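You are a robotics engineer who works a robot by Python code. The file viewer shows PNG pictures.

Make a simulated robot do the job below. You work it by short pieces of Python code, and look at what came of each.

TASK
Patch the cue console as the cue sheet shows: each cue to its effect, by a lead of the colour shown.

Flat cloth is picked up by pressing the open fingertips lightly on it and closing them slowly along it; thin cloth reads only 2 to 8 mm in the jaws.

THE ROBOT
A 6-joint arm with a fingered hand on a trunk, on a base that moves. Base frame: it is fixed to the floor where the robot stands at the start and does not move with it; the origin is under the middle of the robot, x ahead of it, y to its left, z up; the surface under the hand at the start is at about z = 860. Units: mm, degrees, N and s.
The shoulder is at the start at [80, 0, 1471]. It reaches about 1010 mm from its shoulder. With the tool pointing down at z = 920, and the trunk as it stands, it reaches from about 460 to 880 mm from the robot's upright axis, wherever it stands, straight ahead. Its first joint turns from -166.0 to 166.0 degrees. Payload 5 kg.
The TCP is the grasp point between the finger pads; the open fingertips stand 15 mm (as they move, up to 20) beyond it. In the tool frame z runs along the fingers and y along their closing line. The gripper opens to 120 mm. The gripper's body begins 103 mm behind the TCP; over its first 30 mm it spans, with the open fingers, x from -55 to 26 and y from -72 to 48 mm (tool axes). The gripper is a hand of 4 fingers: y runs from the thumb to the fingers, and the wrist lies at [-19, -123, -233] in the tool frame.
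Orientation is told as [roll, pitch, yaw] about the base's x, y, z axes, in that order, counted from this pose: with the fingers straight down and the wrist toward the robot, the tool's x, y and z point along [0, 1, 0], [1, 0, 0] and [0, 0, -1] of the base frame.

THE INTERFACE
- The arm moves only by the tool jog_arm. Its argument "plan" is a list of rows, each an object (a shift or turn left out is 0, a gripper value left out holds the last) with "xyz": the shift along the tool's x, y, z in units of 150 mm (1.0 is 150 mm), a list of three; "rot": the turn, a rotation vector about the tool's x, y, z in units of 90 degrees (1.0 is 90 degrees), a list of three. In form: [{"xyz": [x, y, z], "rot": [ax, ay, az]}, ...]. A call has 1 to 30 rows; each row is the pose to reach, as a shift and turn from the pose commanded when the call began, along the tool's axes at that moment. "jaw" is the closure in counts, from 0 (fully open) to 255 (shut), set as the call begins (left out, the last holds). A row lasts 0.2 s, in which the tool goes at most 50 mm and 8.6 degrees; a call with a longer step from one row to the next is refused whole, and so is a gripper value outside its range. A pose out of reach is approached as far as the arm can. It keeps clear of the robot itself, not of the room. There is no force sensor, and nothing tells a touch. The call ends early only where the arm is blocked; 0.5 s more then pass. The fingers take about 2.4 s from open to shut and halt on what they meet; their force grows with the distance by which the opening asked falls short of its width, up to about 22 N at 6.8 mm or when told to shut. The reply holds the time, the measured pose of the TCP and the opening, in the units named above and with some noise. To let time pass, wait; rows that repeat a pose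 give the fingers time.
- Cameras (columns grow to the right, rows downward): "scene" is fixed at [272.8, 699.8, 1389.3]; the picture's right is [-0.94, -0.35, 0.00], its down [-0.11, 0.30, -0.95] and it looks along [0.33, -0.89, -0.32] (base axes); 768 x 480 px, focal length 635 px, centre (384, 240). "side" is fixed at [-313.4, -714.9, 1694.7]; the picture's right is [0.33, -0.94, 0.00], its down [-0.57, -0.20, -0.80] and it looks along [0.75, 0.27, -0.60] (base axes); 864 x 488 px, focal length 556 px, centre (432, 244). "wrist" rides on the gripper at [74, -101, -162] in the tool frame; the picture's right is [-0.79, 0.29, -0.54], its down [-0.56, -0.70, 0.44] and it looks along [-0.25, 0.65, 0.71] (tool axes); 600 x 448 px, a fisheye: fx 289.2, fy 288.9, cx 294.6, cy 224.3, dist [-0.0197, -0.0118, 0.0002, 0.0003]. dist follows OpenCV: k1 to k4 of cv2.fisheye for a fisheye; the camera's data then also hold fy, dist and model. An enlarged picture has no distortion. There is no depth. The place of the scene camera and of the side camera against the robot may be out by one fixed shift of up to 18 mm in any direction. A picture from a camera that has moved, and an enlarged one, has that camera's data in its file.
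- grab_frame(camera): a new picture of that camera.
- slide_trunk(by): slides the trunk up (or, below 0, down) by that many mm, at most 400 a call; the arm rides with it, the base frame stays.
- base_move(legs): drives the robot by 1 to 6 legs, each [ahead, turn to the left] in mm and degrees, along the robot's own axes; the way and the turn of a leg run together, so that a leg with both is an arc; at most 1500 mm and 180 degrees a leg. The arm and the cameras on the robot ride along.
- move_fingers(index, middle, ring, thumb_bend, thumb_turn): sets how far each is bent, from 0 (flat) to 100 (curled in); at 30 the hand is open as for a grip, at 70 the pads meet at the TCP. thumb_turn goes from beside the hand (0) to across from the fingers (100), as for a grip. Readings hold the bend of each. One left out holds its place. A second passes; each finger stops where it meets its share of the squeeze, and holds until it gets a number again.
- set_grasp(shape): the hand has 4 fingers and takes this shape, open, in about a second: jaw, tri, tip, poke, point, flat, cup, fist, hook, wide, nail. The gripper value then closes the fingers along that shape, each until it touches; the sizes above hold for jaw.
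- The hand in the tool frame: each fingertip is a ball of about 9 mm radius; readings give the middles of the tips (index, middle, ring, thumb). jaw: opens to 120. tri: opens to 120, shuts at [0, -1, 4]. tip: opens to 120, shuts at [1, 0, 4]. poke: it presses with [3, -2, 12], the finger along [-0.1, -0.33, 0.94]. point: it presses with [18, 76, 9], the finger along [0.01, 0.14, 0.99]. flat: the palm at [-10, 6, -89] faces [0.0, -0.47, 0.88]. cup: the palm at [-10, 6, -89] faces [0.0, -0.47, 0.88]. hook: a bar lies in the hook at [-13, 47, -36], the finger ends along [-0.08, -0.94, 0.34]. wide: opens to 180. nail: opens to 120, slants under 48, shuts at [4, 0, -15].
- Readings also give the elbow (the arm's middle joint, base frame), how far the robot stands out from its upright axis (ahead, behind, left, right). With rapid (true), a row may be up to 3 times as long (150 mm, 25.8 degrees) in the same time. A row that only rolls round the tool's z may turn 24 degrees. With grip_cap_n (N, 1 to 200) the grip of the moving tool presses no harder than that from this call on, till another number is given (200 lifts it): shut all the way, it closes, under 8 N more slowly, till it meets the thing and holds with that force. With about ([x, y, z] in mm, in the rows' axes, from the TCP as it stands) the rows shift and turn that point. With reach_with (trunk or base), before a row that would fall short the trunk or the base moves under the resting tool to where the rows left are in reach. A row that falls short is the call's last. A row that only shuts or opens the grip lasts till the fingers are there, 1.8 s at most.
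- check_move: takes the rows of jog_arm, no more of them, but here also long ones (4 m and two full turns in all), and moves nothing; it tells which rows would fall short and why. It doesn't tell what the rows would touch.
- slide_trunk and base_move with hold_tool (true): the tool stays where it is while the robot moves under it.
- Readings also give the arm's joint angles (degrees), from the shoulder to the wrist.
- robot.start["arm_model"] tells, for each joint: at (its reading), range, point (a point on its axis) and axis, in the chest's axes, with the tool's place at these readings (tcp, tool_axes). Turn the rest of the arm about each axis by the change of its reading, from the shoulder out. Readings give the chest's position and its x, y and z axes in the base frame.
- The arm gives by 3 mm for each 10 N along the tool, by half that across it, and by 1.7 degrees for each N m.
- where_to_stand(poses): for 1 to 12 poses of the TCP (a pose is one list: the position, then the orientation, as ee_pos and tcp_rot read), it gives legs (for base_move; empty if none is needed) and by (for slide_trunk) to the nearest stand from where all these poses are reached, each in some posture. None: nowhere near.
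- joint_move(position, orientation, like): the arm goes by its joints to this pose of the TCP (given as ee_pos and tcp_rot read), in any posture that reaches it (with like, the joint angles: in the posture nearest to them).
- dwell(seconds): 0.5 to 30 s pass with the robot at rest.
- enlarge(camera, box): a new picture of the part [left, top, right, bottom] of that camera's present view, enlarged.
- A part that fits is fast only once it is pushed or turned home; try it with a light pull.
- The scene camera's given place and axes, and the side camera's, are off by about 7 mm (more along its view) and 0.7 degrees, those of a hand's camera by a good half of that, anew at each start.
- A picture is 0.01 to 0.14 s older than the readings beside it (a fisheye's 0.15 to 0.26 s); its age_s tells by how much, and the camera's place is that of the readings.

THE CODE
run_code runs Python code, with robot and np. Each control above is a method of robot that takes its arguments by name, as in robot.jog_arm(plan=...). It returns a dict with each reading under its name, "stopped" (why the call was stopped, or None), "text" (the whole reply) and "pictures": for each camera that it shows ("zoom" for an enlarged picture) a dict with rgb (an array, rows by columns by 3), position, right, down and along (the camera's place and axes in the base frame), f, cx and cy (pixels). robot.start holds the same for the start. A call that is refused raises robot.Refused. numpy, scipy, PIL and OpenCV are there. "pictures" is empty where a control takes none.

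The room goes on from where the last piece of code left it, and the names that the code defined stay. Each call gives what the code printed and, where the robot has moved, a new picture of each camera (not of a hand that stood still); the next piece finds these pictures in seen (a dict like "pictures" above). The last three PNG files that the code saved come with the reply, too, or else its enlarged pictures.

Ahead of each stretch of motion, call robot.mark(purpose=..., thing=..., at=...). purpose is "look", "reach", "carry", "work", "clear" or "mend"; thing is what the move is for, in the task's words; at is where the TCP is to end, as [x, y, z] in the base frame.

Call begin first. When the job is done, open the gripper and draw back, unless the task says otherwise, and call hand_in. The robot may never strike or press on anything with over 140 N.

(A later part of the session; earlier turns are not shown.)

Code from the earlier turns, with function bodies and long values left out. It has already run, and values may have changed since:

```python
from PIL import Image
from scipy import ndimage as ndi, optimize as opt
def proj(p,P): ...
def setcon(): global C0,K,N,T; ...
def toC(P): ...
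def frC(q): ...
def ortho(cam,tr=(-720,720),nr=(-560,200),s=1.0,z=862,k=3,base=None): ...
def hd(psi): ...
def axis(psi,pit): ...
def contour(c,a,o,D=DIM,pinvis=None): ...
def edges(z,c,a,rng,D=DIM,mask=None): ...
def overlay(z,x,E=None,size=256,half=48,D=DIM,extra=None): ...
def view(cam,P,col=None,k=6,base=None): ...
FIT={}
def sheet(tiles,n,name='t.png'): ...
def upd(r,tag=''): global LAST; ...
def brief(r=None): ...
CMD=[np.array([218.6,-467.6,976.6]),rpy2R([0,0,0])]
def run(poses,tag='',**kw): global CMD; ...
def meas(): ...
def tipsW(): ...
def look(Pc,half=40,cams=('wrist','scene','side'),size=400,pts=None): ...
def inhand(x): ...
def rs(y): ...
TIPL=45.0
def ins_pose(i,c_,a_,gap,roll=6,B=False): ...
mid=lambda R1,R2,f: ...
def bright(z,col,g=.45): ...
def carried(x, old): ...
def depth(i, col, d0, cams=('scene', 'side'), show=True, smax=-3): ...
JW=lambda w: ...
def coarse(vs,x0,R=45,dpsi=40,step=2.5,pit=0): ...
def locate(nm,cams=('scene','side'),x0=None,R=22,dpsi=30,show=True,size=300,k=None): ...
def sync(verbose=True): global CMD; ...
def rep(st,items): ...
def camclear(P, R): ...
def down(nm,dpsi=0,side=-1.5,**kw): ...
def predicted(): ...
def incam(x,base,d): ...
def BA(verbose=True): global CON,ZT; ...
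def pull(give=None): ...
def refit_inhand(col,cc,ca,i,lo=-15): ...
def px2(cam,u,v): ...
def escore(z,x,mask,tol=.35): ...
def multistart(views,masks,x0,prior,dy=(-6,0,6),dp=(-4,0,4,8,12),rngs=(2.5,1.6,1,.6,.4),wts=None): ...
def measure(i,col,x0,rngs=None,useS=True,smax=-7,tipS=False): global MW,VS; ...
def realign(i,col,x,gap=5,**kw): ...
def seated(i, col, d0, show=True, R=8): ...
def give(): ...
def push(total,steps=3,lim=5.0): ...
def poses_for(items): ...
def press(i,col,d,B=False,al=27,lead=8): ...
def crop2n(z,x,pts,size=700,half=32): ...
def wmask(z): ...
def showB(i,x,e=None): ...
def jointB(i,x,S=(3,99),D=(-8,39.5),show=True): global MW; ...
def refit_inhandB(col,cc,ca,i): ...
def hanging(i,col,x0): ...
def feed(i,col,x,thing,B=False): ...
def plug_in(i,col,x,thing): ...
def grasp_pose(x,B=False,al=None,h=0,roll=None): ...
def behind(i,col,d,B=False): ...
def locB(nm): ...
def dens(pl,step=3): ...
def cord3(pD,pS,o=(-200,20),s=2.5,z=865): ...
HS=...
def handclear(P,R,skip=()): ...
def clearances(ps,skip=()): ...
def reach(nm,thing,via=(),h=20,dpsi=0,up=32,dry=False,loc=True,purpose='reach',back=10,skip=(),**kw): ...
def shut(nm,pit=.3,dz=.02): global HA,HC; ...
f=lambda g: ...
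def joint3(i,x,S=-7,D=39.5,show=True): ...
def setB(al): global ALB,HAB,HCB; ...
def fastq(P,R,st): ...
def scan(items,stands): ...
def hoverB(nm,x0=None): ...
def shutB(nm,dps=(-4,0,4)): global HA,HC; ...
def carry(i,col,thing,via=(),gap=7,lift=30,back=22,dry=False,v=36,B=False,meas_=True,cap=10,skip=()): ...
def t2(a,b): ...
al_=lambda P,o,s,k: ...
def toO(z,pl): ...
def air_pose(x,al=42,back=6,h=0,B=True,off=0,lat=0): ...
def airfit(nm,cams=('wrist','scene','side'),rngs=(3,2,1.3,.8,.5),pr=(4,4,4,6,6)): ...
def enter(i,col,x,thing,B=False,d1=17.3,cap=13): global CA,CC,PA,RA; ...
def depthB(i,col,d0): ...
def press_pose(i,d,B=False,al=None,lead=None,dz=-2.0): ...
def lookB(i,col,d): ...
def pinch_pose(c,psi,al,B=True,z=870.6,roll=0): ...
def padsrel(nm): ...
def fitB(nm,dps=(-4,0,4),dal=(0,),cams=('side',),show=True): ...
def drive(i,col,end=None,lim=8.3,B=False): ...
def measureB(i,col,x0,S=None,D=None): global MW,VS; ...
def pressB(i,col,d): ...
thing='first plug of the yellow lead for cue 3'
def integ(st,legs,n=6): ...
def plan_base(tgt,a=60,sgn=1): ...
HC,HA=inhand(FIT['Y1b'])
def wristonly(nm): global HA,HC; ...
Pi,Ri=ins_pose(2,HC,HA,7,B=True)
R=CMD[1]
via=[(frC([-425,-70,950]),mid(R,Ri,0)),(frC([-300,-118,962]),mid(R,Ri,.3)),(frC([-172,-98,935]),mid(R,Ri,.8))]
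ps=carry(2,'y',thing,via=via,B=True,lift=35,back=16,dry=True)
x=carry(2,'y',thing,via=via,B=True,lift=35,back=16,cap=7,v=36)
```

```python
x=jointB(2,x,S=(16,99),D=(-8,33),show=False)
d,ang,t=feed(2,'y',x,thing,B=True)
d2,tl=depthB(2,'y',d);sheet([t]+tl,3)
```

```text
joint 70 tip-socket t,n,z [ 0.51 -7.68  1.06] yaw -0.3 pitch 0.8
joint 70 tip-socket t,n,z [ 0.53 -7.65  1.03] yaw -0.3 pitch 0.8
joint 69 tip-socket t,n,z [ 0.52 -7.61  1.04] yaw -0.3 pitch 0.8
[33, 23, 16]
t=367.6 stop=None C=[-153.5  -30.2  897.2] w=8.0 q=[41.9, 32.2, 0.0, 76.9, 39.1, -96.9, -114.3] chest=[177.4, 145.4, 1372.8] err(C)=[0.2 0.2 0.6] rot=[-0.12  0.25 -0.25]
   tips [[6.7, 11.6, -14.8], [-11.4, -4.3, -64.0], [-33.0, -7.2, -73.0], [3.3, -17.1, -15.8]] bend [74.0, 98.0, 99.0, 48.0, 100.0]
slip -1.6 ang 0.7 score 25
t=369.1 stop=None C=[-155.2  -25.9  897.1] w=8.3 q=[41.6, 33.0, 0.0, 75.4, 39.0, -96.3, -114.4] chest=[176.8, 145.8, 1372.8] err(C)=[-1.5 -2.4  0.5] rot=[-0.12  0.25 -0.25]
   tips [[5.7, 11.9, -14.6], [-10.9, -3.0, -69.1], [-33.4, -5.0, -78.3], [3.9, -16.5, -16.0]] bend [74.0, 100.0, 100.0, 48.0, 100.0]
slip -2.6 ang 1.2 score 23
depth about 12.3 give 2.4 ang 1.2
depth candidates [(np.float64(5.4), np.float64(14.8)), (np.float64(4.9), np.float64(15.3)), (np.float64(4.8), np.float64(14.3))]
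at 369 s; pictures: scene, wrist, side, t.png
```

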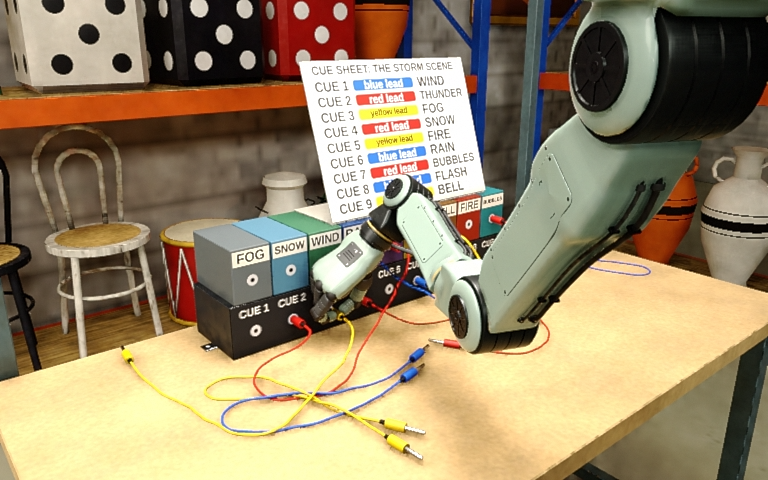

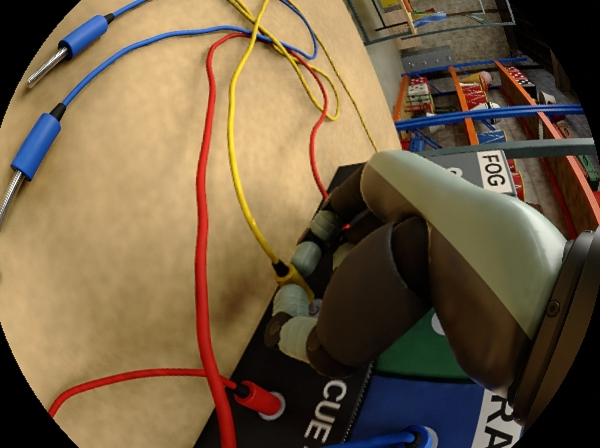

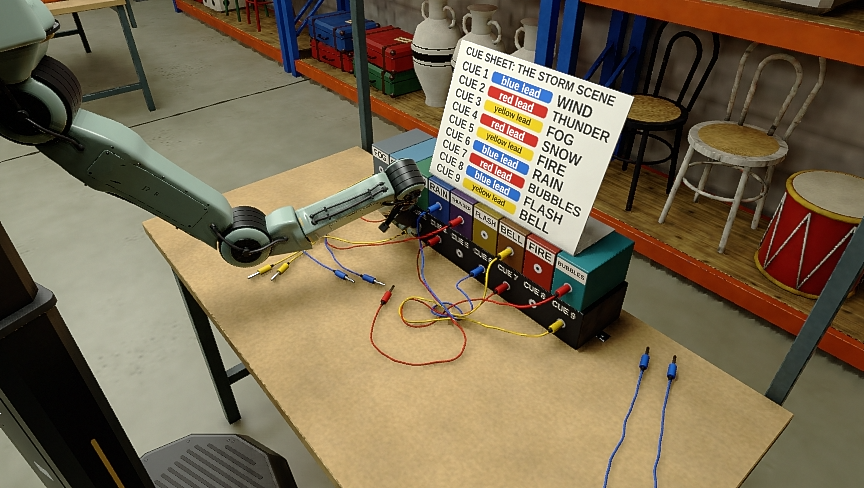

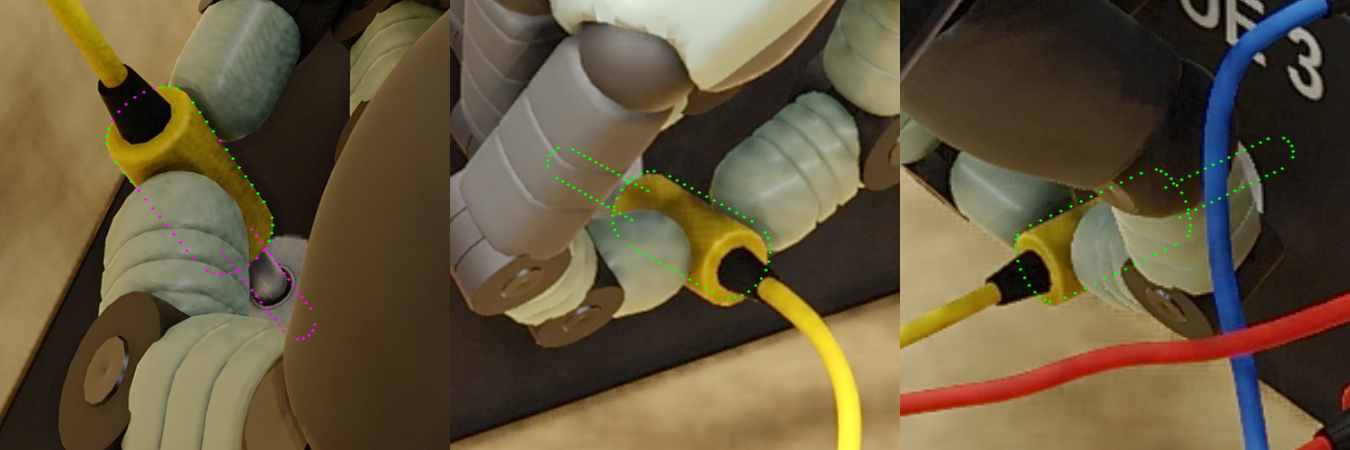

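```python
def depthJ(i,col,d0,S=16,D=-7,show=True):
    zs=bright(view('scene',K[i]-25*N,col),col,.6);zd=bright(view('side',K[i]-25*N,col),col,.6);vs=[zs,zd]
    ms=[lambda P,o,s,k:s<S,lambda P,o,s,k:(s<D)]
    def pose(y):
        a=axis(y[1],y[2]);return np.r_[K[i]+a*(y[0]-TIPL),y[1],y[2]]
    out=[]
    for dd in(-3,-1,1,3):
        y=np.array([d0+dd,0,1.])
        for rng in(1.5,1,.6,.45):
            x=pose(y);Es=[]
            for z,m in zip(vs,ms):
                e=list(edges(z,x[:3],axis(*x[3:]),rng));Pc=contour(x[:3],axis(*x[3:]),z['position'])[0];e[2]=e[2]&m(Pc,z['position'],(Pc-x[:3])@axis(*x[3:]),e[3]);Es.append(e)
            def rs(y):
                x=pose(y);return np.concatenate([(((proj(z,contour(x[:3],axis(*x[3:]),z['position'])[0])-e[0])*e[1]).sum(1))[e[2]]/e[4]/.25 for z,e in zip(vs,Es)]+[y[1:]/2.5])
            y=opt.least_squares(rs,y,loss='cauchy').x
        out.append((sum(escore(z,pose(y),m,.25) for z,m in zip(vs,ms)),y,Es))
    out.sort(key=lambda o:-o[0]);print([(round(o[0]),o[1].round(1).tolist()) for o in out]);s,y,Es=out[0]
    tl=[overlay(z,pose(y),e,450,36) for z,e in zip(vs,Es)]
    if show: sheet(tl,2)
    return y[0],tl
d2,tl=depthJ(2,'y',14)
```

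```text
[(34, [14.8, 0.8, 1.9]), (33, [14.9, 0.8, 1.9]), (33, [14.9, 0.9, 1.9]), (33, [14.8, 0.8, 1.9])]
at 369 s; pictures: t.png
```

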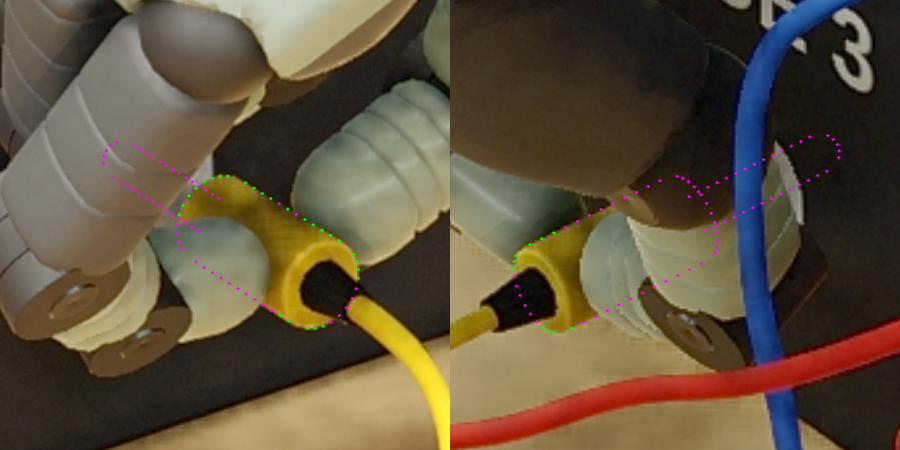

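```python
d=pressB(2,'y',14.8)
```

```text
t=371.4 stop=None C=[-153.5  -43.1  893.8] w=17.7 q=[45.6, 21.3, 0.0, 87.7, 48.2, -85.7, -121.1] chest=[177.6, 145.2, 1372.8] err(C)=[ 0.4 -0.8 -0.8] rot=[-0.13 -0.11 -0.14]
   tips [[4.2, 17.9, -14.9], [-11.0, -3.7, -58.4], [-32.8, -8.2, -67.3], [4.3, -19.1, -16.7]] bend [73.0, 94.0, 96.0, 48.0, 100.0]
t=373.0 stop=None C=[-153.6  -43.6  893.6] w=2.6 q=[45.6, 21.3, 0.0, 87.7, 48.2, -85.8, -121.1] chest=[177.5, 145.4, 1372.8] err(C)=[ 0.3 -1.3 -1. ] rot=[-0.2  -0.01 -0.07]
   tips [[4.5, 7.9, -14.6], [-11.1, -3.8, -62.3], [-33.0, -6.8, -71.5], [3.8, -14.3, -16.8]] bend [75.0, 96.0, 99.0, 48.0, 100.0]
depth candidates [(np.float64(10.2), np.float64(14.8)), (np.float64(9.6), np.float64(15.3)), (np.float64(6.2), np.float64(14.3))]
pads rel socket [[-10.1, -56.3, -4.3], [11.9, -58.7, -1.4]]
t=374.0 stop=None C=[-153.2  -37.6  894.3] w=2.8 q=[45.2, 22.1, 0.0, 86.5, 48.0, -85.3, -121.0] chest=[177.2, 146.0, 1373.2] err(C)=[ 0.9 -3.  -1. ] rot=[-0.13  0.2   0.  ]
   tips [[6.0, 6.5, -14.4], [-11.3, -4.0, -65.5], [-32.4, -5.6, -74.1], [3.9, -14.0, -16.8]] bend [76.0, 98.0, 100.0, 48.0, 100.0]
t=375.0 stop=None C=[-154.9  -30.8  894.8] w=3.2 q=[44.8, 22.9, 0.0, 85.1, 47.9, -84.8, -121.1] chest=[176.9, 146.0, 1373.2] err(C)=[-0.4 -4.  -0.4] rot=[-0.27  0.19 -0.14]
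   tips [[6.2, 6.8, -15.6], [-11.3, -4.0, -65.5], [-32.4, -5.6, -74.1], [4.9, -14.9, -16.4]] bend [76.0, 98.0, 100.0, 48.0, 100.0]
t=375.8 stop=None C=[-154.   -26.1  894.2] w=3.6 q=[44.6, 23.9, 0.0, 83.6, 47.9, -84.4, -121.4] chest=[177.0, 146.8, 1373.2] err(C)=[-0.4 -7.  -0.7] rot=[-0.27  0.29 -0.14]
   tips [[6.2, 6.8, -15.6], [-11.3, -4.0, -65.5], [-32.4, -5.6, -74.1], [4.9, -14.9, -16.4]] bend [76.0, 98.0, 100.0, 48.0, 100.0]
29.5 6.983599520312267
depth candidates [(np.float64(7.5), np.float64(30.0)), (np.float64(5.7), np.float64(29.5)), (np.float64(4.6), np.float64(30.5))]
pads rel socket [[-9.6, -40.7, -4.0], [12.0, -41.7, -1.8]]
at 376 s; pictures: scene, wrist, side, t.png
```

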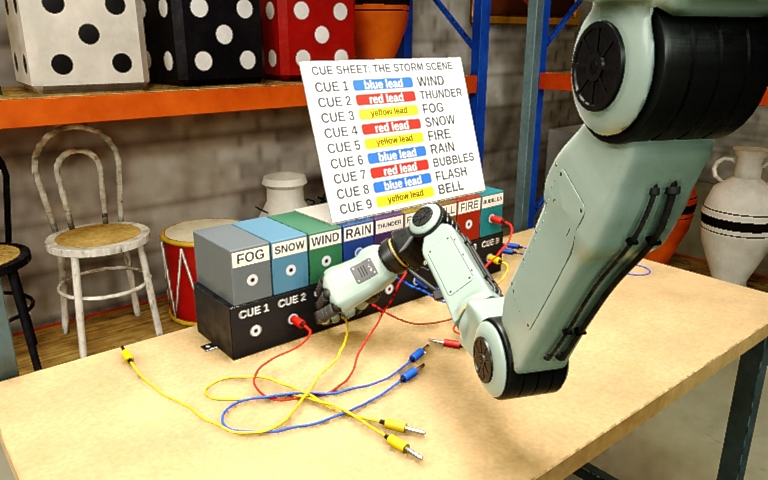

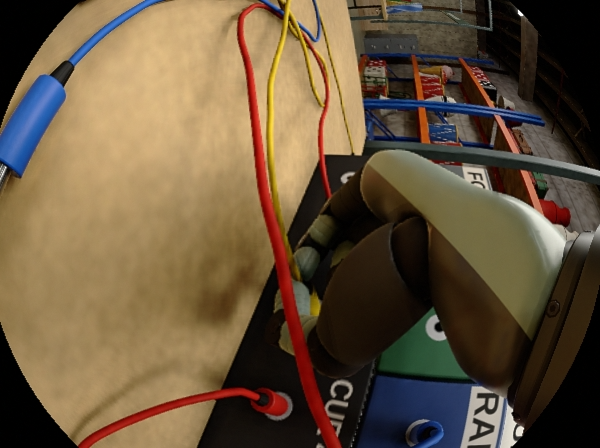

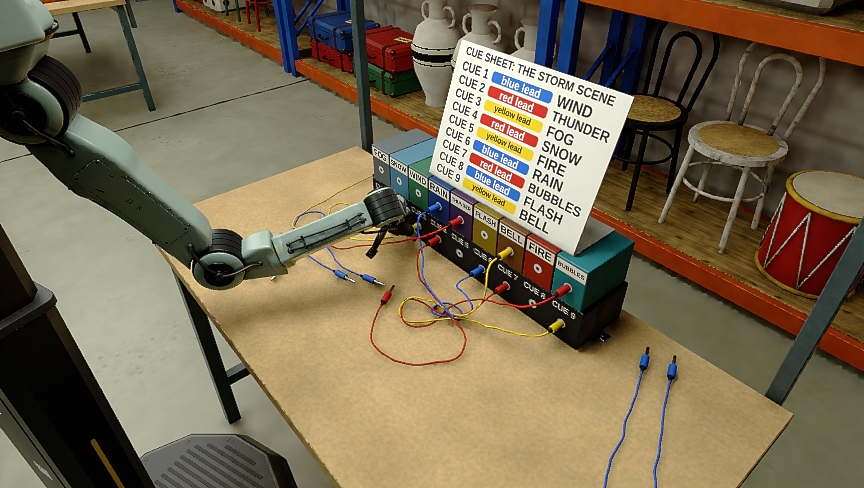

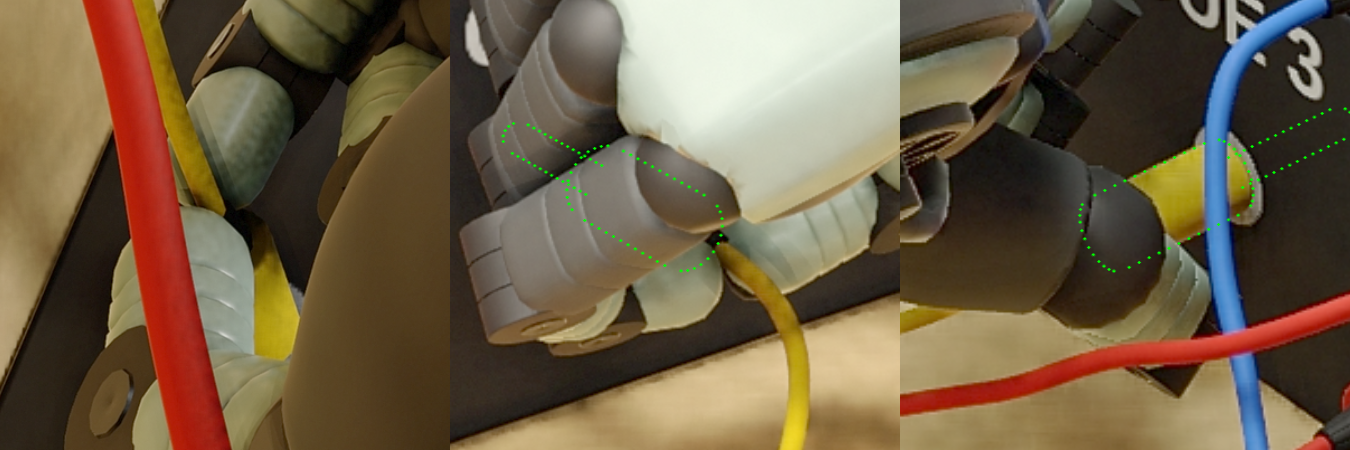

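```python
PLUGGED=[6,17,8,15,3,5,12,13,1,2]
Image.fromarray(ortho('scene',(-600,50),(-420,170),1.7,z=865,k=6)).save('c.png')
tl=locate('B1a',('scene','side'),R=10,dpsi=10,show=False)+locate('B1b',('scene','side'),R=10,dpsi=10,show=False)+locate('Y1a',('scene',),x0=(-490,108,0),R=25,dpsi=40,show=False);sheet(tl,5)
```

```text
B1a ('scene', 'side') [ -99.13 -193.5   867.69] psi 70.4 score 1.33 n [62, 73] moved 0.1
B1b ('scene', 'side') [-154.44 -235.32  867.68] psi 77.4 score 1.32 n [64, 73] moved 0.3
Y1a ('scene',) [-490.28  119.9   867.5 ] psi 5.8 score 1.43 n [63] moved 3.8
at 376 s; pictures: c.png, t.png
```

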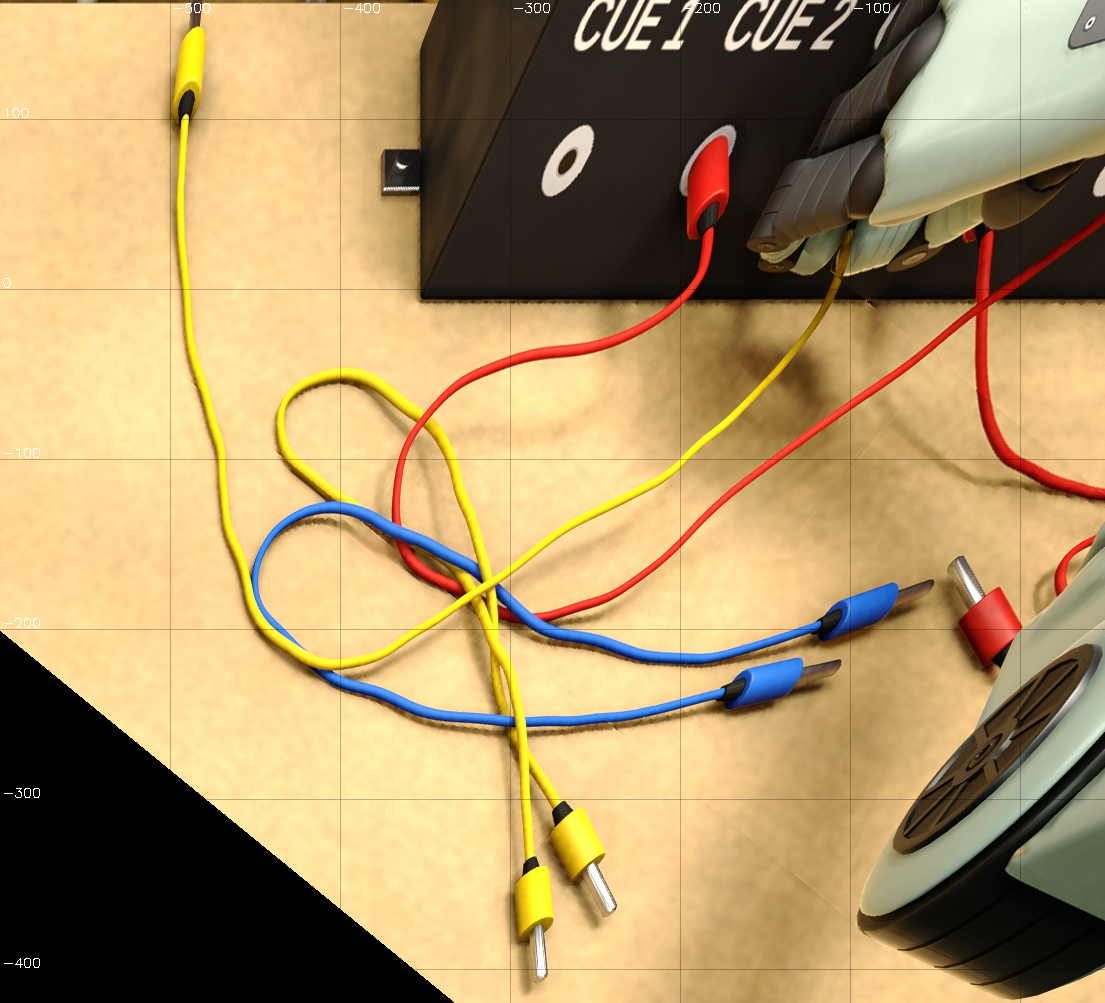

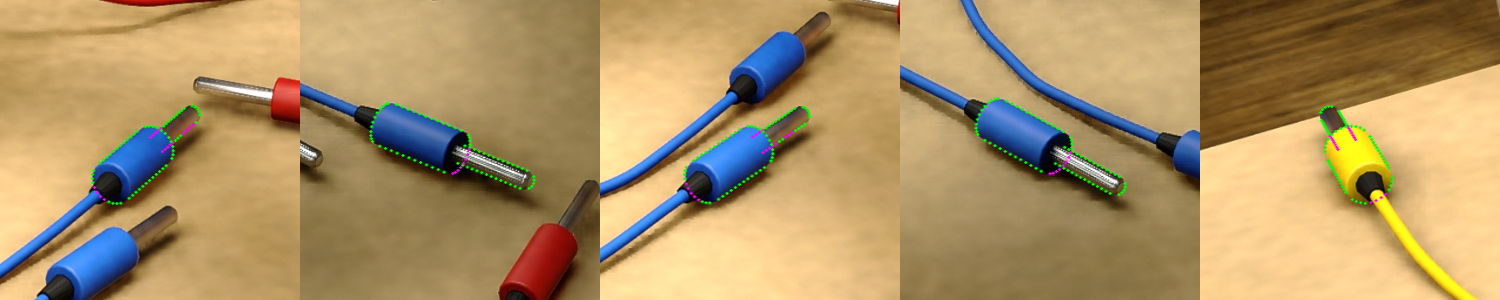

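```python
x=FIT['B1a'].copy();x[3]-=6;BACKB=8
Rg=grasp_pose(x,B=True,roll=1)[1];R=CMD[1]
via=[(frC([-140,-130,985]),mid(R,Rg,.35)),(frC([-108,-190,950]),mid(R,Rg,.9))]
ps=reach('B1a','x',via=via,B=True,roll=1,dpsi=-6,up=55,back=28,dry=True,skip=(2,))
pull()
thing='first plug of the blue lead for cue 1'
reach('B1a',thing,via=via,B=True,roll=1,dpsi=-6,up=55,back=28,loc=False,skip=(2,))
print(depth(2,'y',29,show=False)[0])
FIT['B1a']=FIT['B1a'];tl=locate('B1a',('side',),R=6,dpsi=6,show=False);xw=hoverB('B1a')
```

```text
rows 15 maxerr 0.0 qmin [  44.   -2.   83.   12.  -93. -121.] qmax [ 47.  24. 127.  48. -72. -58.] maxstep 9 elbow [-262. -638.  965.]
hand-console 23 (row 0) hand-plugs 32 (row 0) cam 204 / 99
t=377.6 stop=None C=[-154.1  -29.3  894.6] w=1.0 q=[44.9, 23.1, 0.0, 85.0, 48.0, -84.7, -121.3] chest=[179.4, 145.8, 1372.1] err(C)=[-0.5  1.2 -0.3] rot=[-0.2   0.09 -0.21]
   tips [[5.6, 6.9, -14.7], [-11.3, -4.0, -65.5], [-32.4, -5.6, -74.1], [2.7, -14.0, -16.0]] bend [76.0, 98.0, 100.0, 48.0, 100.0]
rows 15 maxerr 0.0 qmin [  44.   -2.   86.   12.  -93. -121.] qmax [ 48.  23. 127.  48. -72. -58.] maxstep 9 elbow [-263. -637.  964.]
hand-console 35 (row 0) hand-plugs 36 (row 0) cam 215 / 99
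t=381.4 stop=None C=[ -96.6 -191.   876.6] w=28.4 q=[43.5, -0.7, 0.0, 119.2, 11.8, -75.3, -58.2] chest=[178.1, 147.5, 1373.4] err(C)=[ 0.2  1.3 -2. ] rot=[ 0.09  0.1  -0.25]
   tips [[4.2, 24.0, -15.7], [-11.8, -3.8, -54.5], [-33.2, -9.4, -65.4], [2.4, -24.1, -15.8]] bend [71.0, 93.0, 95.0, 48.0, 100.0]
scene depth 29.9 tilt [ 0.46 -0.07] n 20 44
side depth 29.9 tilt [ 0.03 -0.62] n 15 34
{'scene': np.float64(29.866677921144174), 'side': np.float64(29.869410315078895)}
B1a ('side',) [ -99.67 -193.62  867.5 ] psi 70.5 score 1.01 n [59] moved 0.5
wrist - fixed [ 2.98  4.2  -2.38] psi 70.0 score 26
at 382 s; pictures: scene, wrist, side, t.png
```

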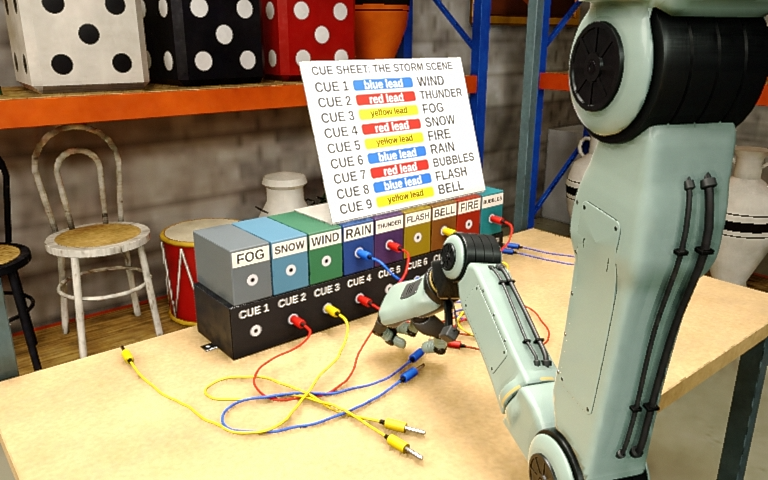

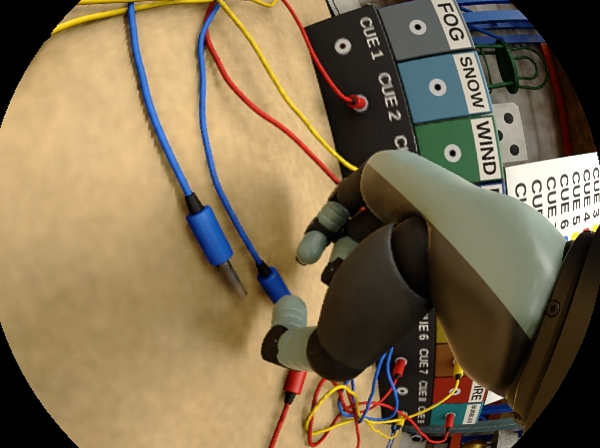

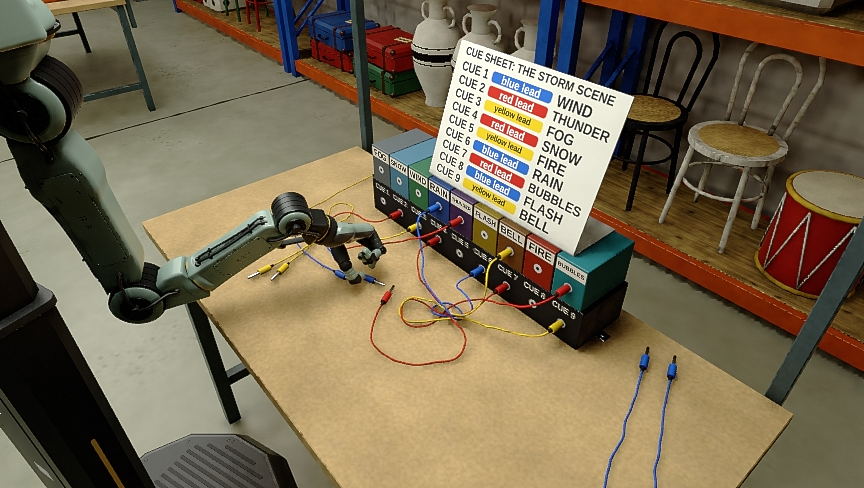

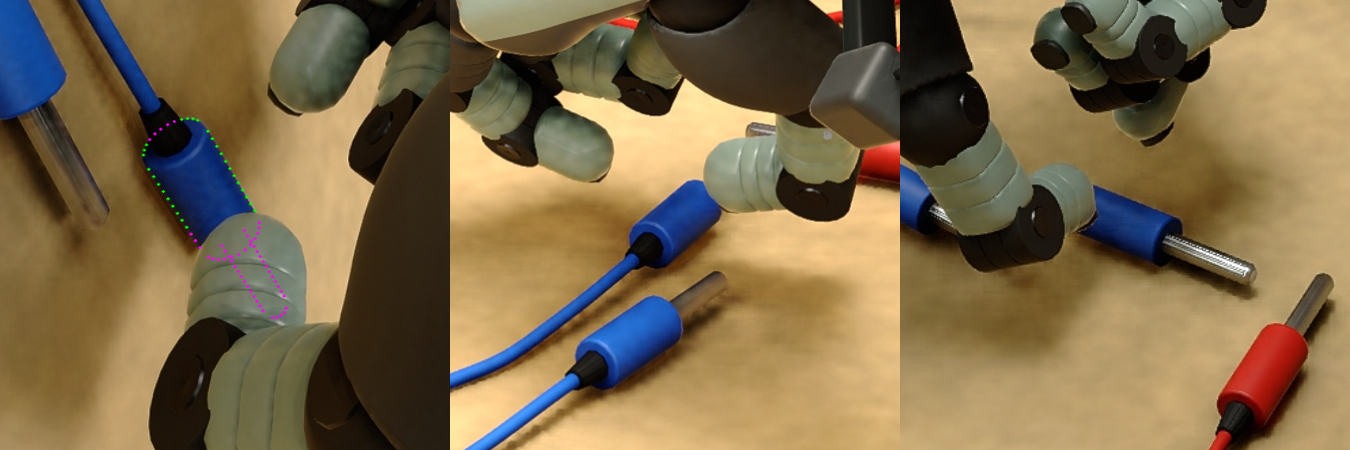

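```python
def pickB(nm,dpsi=0,h=0,cams=('side',),roll=1):
    global HC,HA
    hh=down(nm,B=True,roll=roll,h=h,side=0,dpsi=dpsi)
    if hh>875.2:
        upd(robot.dwell(seconds=0.5));hh=tipsW()[[0,3],2].max();brief()
    if hh>875.2: print('BLOCKED');sheet(look(FIT[nm][:3],65,size=450),3);return False
    run([tuple(CMD)],'close',jaw=255,grip_cap_n=6);upd(robot.dwell(seconds=0.5));brief()
    pm=fitB(nm,dps=sorted({0,dpsi/2,dpsi,-3}),cams=cams);HC,HA=inhand(FIT[nm]);print(HC,HA);HC[1]=.5*HC[1]-.9
    return True
pickB('B1a',dpsi=-6)
```

```text
rows 4 maxerr 0.0 qmin [ 44.  -2. 117.  12. -74. -59.] qmax [ 44.  -1. 119.  12. -72. -58.] maxstep 1 elbow [-263. -636.  965.]
t=382.9 stop=None C=[ -96.3 -191.5  859.8] w=28.5 q=[43.6, -1.6, 0.0, 116.8, 12.1, -71.9, -59.1] chest=[178.1, 147.4, 1373.4] err(C)=[-0.3 -0.4  1.2] rot=[ 0.01  0.1  -0.18]
   tips [[4.4, 22.2, -15.8], [-11.8, -3.8, -54.5], [-33.2, -9.4, -65.4], [2.4, -24.1, -15.8]] bend [71.0, 93.0, 95.0, 48.0, 100.0]
pads along,lat,z [[-12.1, -20.4, 871.1], [-5.4, 25.4, 872.9]]
t=384.6 stop=None C=[ -96.5 -191.8  859.8] w=10.0 q=[43.6, -1.6, 0.0, 116.8, 12.1, -72.0, -59.0] chest=[178.0, 147.5, 1373.4] err(C)=[-0.5 -0.8  1.2] rot=[-0.03  0.1  -0.27]
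   tips [[4.4, 12.5, -15.0], [-12.3, -4.1, -61.5], [-32.6, -8.7, -69.9], [2.2, -16.9, -16.4]] bend [74.0, 96.0, 98.0, 48.0, 100.0]
t=385.1 stop=None C=[ -96.6 -191.8  860. ] w=9.3 q=[43.6, -1.6, 0.0, 116.8, 12.1, -72.1, -59.0] chest=[178.0, 147.5, 1373.4] err(C)=[-0.6 -0.7  1.4] rot=[-0.07  0.1  -0.13]
   tips [[4.6, 11.7, -15.0], [-11.6, -3.4, -66.8], [-33.2, -8.0, -74.3], [2.8, -17.6, -15.6]] bend [74.0, 99.0, 100.0, 48.0, 100.0]
score 53 moved [-0.14 -2.15  0.77] psi 66.1
pads along,left,z [[-9.4, 12.5, 870.7], [-7.1, -16.7, 872.6]]
[-1.93 -1.07 -8.36] [-0.87 -0.04  0.49]
at 385 s; pictures: scene, wrist, side, t.png
```

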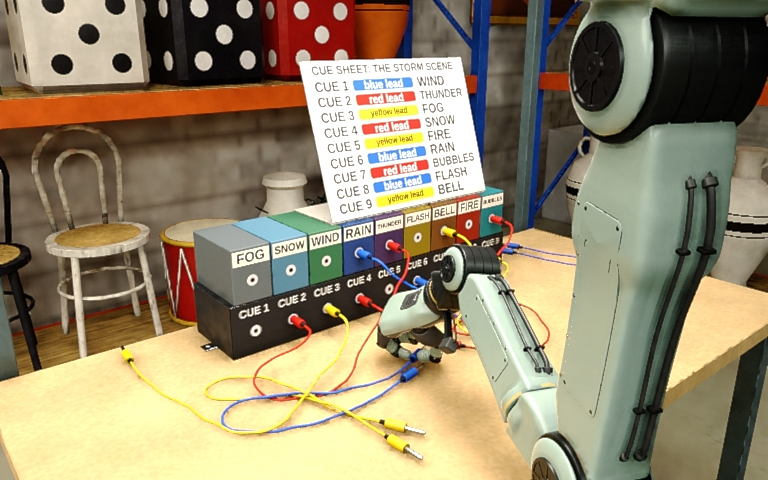

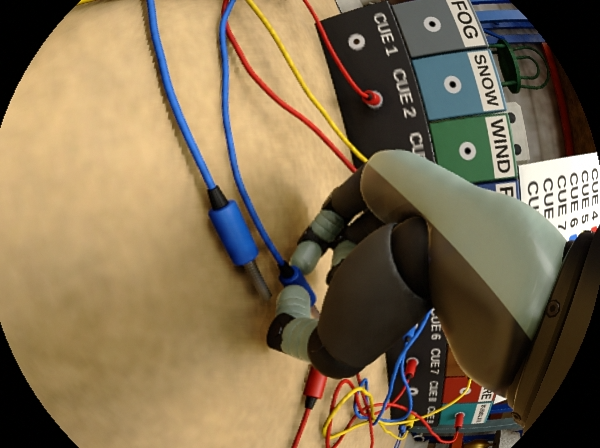

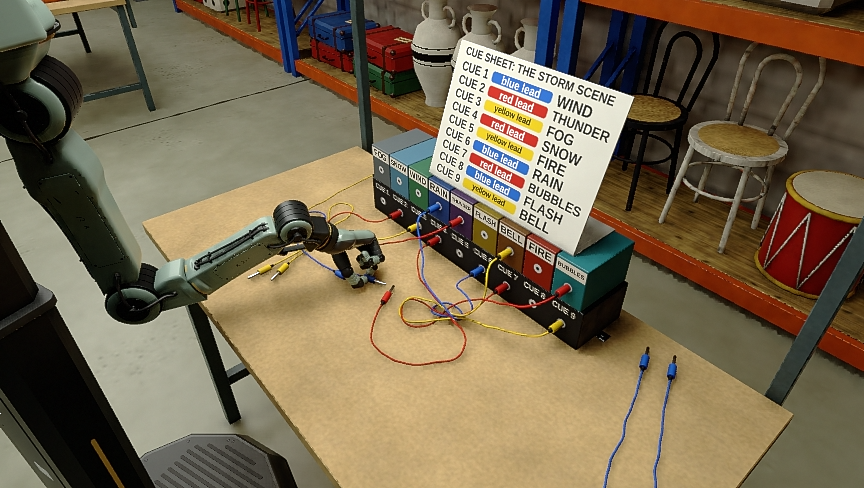

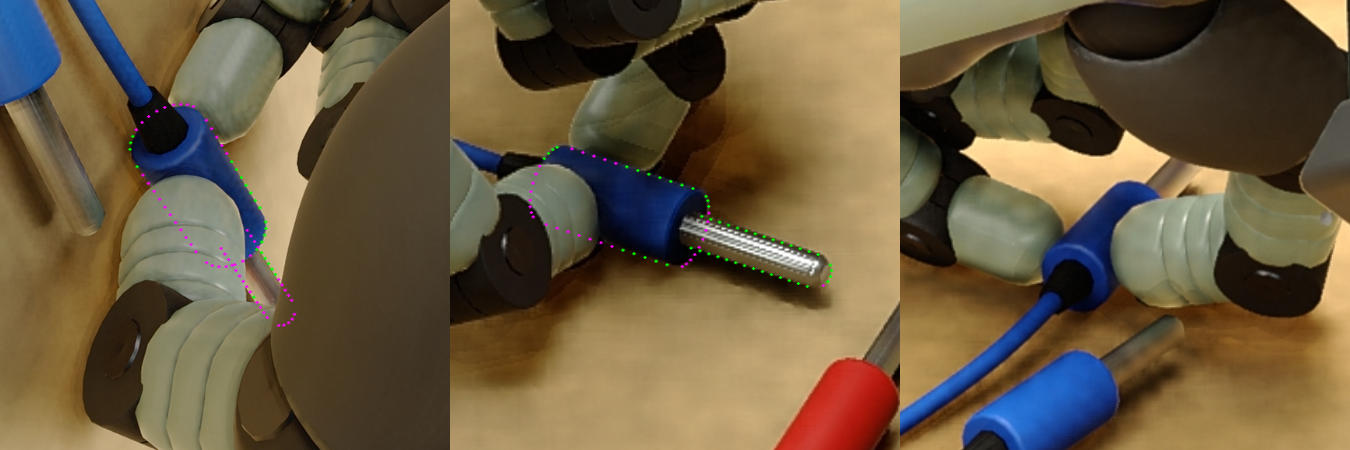

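```python
Pi,Ri=ins_pose(0,HC,HA,7,B=True);R=CMD[1]
via=[(frC([-52,-192,935]),mid(R,Ri,.12)),(frC([-150,-150,985]),mid(R,Ri,.55)),(frC([-288,-108,950]),mid(R,Ri,.92))]
x=carry(0,'b',thing,via=via,B=True,lift=25,back=18,cap=7,v=36)
```

```text
rows 19 maxerr 0.0 qmin [  27.   -1.   85.   12. -103. -108.] qmax [ 52.  27. 121.  40. -72. -59.] maxstep 14 elbow [-262. -635.  966.]
hand-console 2 (row 16) hand-plugs 12 (row 18) cam 153 / 99
t=388.7 stop=None C=[-305.5  -49.   897.3] w=7.8 q=[27.4, 23.8, 0.0, 90.8, 35.7, -93.1, -102.1] chest=[178.3, 147.4, 1373.4] err(C)=[0.1 0.7 0.5] rot=[-0.04  0.12 -0.28]
   tips [[5.0, 12.5, -14.8], [-12.4, -3.4, -68.3], [-32.7, -4.5, -76.4], [3.5, -16.3, -15.8]] bend [74.0, 100.0, 100.0, 48.0, 100.0]
wloc [1] [ 1.12 -0.16  0.15  0.02  0.08 -0.06] rms 0.03
w 28 tip-socket t,n,z [-1.85 -5.56 -0.32] yaw -0.8 pitch 1.5
w 28 tip-socket t,n,z [-1.87 -5.63 -0.34] yaw -0.9 pitch 1.4
w 28 tip-socket t,n,z [-1.79 -5.63 -0.25] yaw -0.8 pitch 1.5
at 389 s; pictures: scene, wrist, side, t.png
```

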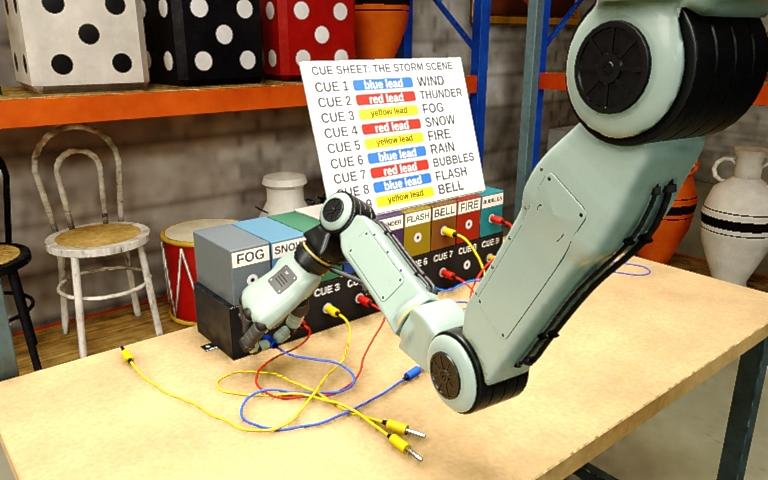

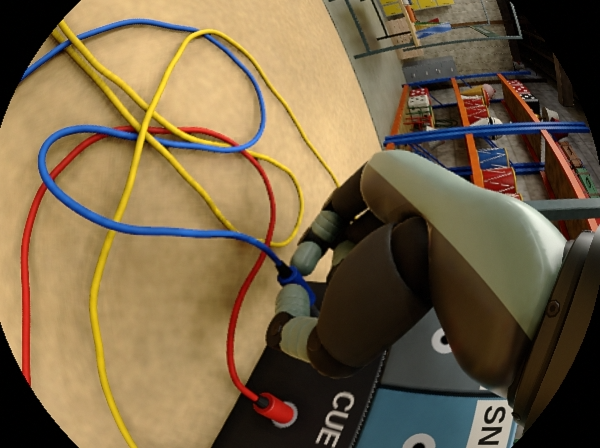

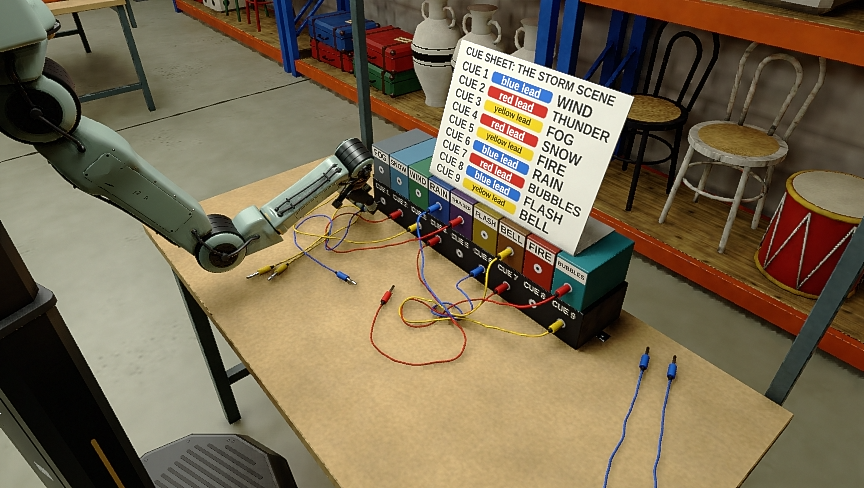

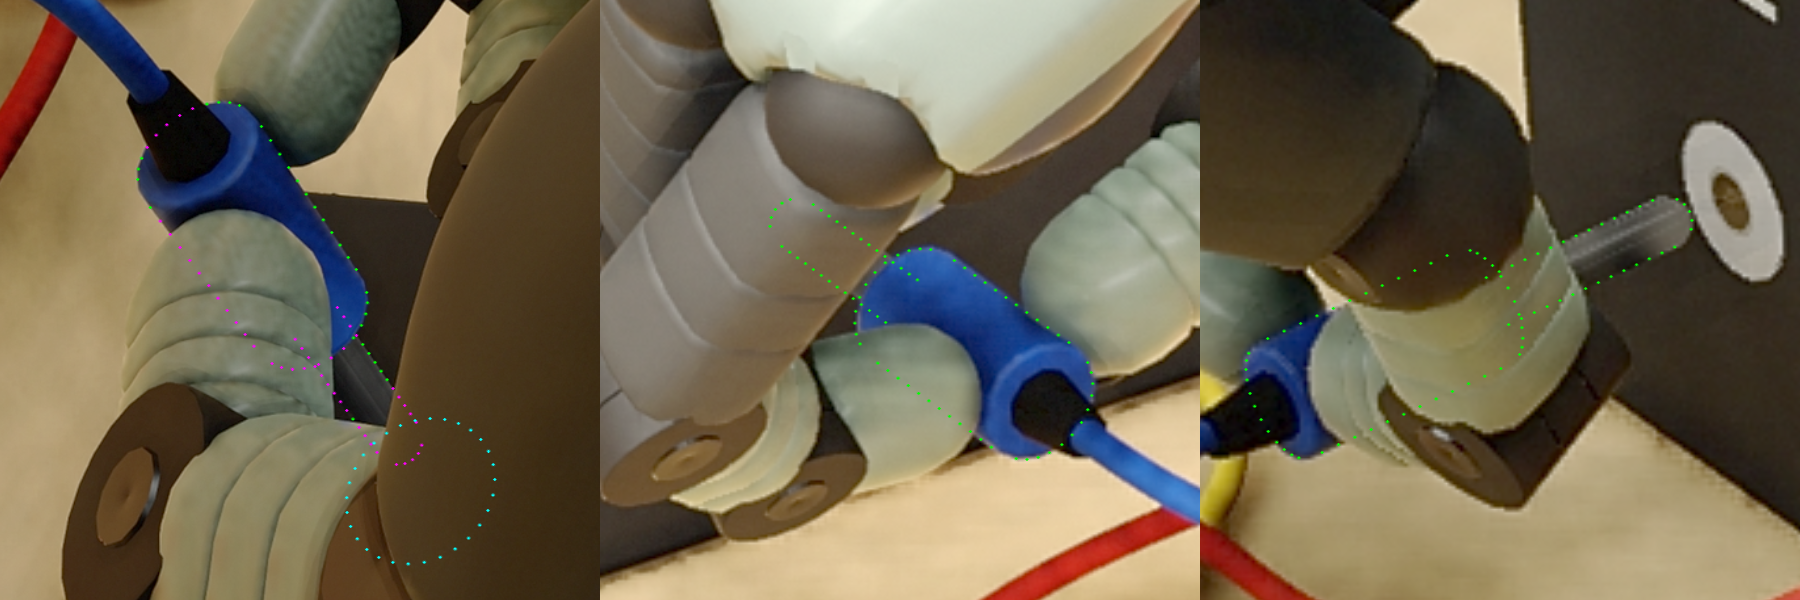

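```python
def plugB(i,col,x,thing,S=16,D=(-8,33)):
    x=jointB(i,x,S=(S,99),D=D,show=False);x[2]-=.3
    d,ang,t=feed(i,col,x,thing,B=True)
    d2,tl=depthJ(i,col,max(d,12.5),S=S,D=D[0],show=False)
    if d2>13.2 and d>11 and ang<5: return pressB(i,col,d2)
    print('NOT PRESSED');sheet([t]+tl,3)
d=plugB(0,'b',x,thing)
```

```text
joint 80 tip-socket t,n,z [-1.24 -5.77  0.19] yaw -0.2 pitch 1.9
joint 79 tip-socket t,n,z [-1.22 -5.77  0.19] yaw -0.2 pitch 1.9
joint 79 tip-socket t,n,z [-1.24 -5.77  0.16] yaw -0.3 pitch 1.8
[29, 29, 21]
t=390.9 stop=None C=[-306.1  -32.5  898.5] w=8.1 q=[27.2, 27.0, 0.0, 86.2, 35.4, -93.0, -101.4] chest=[178.0, 147.5, 1373.4] err(C)=[-1.6  1.2  0.1] rot=[-0.04 -0.03 -0.  ]
   tips [[5.0, 12.5, -14.8], [-11.9, -4.6, -64.8], [-32.9, -6.2, -72.9], [3.8, -15.8, -15.9]] bend [74.0, 98.0, 100.0, 48.0, 100.0]
slip 0.5 ang 0.9 score 24
t=392.3 stop=None C=[-304.2  -27.8  898.2] w=6.8 q=[27.1, 27.8, 0.0, 84.6, 35.4, -92.4, -101.7] chest=[177.8, 147.5, 1373.4] err(C)=[ 0.3 -0.9 -0.2] rot=[-0.08  0.08  0.13]
   tips [[5.0, 12.5, -14.8], [-11.4, -2.7, -69.4], [-32.5, -5.6, -76.9], [3.8, -15.8, -15.9]] bend [74.0, 100.0, 100.0, 48.0, 100.0]
slip -0.1 ang 1.4 score 24
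depth about 16.2 give 0.9 ang 1.4
[(37, [15.2, -0.5, 1.4]), (36, [15.2, -0.5, 1.4]), (36, [15.2, -0.5, 1.3]), (35, [15.4, -0.6, 1.3])]
t=394.6 stop=None C=[-305.6  -41.1  895.2] w=18.1 q=[28.5, 15.2, 0.0, 97.1, 39.7, -76.9, -106.8] chest=[178.3, 147.2, 1373.4] err(C)=[0.7 0.8 0.6] rot=[0.22 0.21 0.09]
   tips [[3.9, 18.0, -15.0], [-10.6, -3.6, -56.0], [-33.1, -9.2, -65.9], [3.0, -17.7, -15.3]] bend [73.0, 93.0, 95.0, 48.0, 100.0]
t=396.1 stop=None C=[-305.9  -41.6  894.9] w=3.2 q=[28.5, 15.2, 0.0, 97.1, 39.8, -77.0, -106.8] chest=[178.1, 147.4, 1373.4] err(C)=[0.4 0.3 0.3] rot=[0.22 0.31 0.09]
   tips [[5.7, 6.5, -14.8], [-10.6, -3.9, -61.4], [-32.8, -7.6, -69.6], [3.1, -15.5, -17.2]] bend [75.0, 96.0, 98.0, 48.0, 100.0]
depth candidates [(np.float64(8.2), np.float64(15.7)), (np.float64(7.0), np.float64(16.2)), (np.float64(6.4), np.float64(15.2))]
pads rel socket [[-8.8, -55.3, -3.5], [13.0, -56.6, 0.8]]
t=397.2 stop=None C=[-308.1  -38.5  894.4] w=2.9 q=[28.3, 15.7, 0.0, 96.0, 39.7, -76.5, -106.9] chest=[176.4, 147.8, 1373.9] err(C)=[-1.5 -4.2 -0.1] rot=[0.14 0.41 0.16]
   tips [[5.6, 5.9, -16.2], [-11.2, -3.8, -64.1], [-32.9, -6.5, -72.8], [4.0, -15.1, -17.3]] bend [76.0, 97.0, 99.0, 48.0, 100.0]
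t=398.2 stop=None C=[-306.4  -30.9  893. ] w=3.5 q=[28.3, 16.5, 0.0, 94.9, 39.8, -76.3, -107.1] chest=[176.4, 148.0, 1373.9] err(C)=[-0.9 -4.2 -1.7] rot=[0.14 0.41 0.16]
   tips [[5.6, 5.9, -16.2], [-10.4, -3.8, -64.6], [-31.9, -6.3, -73.2], [4.0, -15.1, -17.3]] bend [76.0, 98.0, 100.0, 48.0, 100.0]
t=399.1 stop=None C=[-306.9  -25.4  892.7] w=3.4 q=[28.1, 17.5, 0.0, 93.3, 39.8, -75.9, -107.3] chest=[176.3, 148.1, 1373.8] err(C)=[-1.1 -6.3 -3. ] rot=[0.08 0.5  0.08]
   tips [[5.6, 5.9, -16.2], [-10.4, -3.8, -64.6], [-31.9, -6.3, -73.2], [4.0, -15.1, -17.3]] bend [76.0, 98.0, 100.0, 48.0, 100.0]
29.5 6.173046641398267
depth candidates [(np.float64(8.7), np.float64(30.0)), (np.float64(7.9), np.float64(29.5)), (np.float64(6.4), np.float64(30.5))]
pads rel socket [[-9.2, -39.8, -4.6], [11.7, -40.9, -1.9]]
at 400 s; pictures: scene, wrist, side, t.png
```

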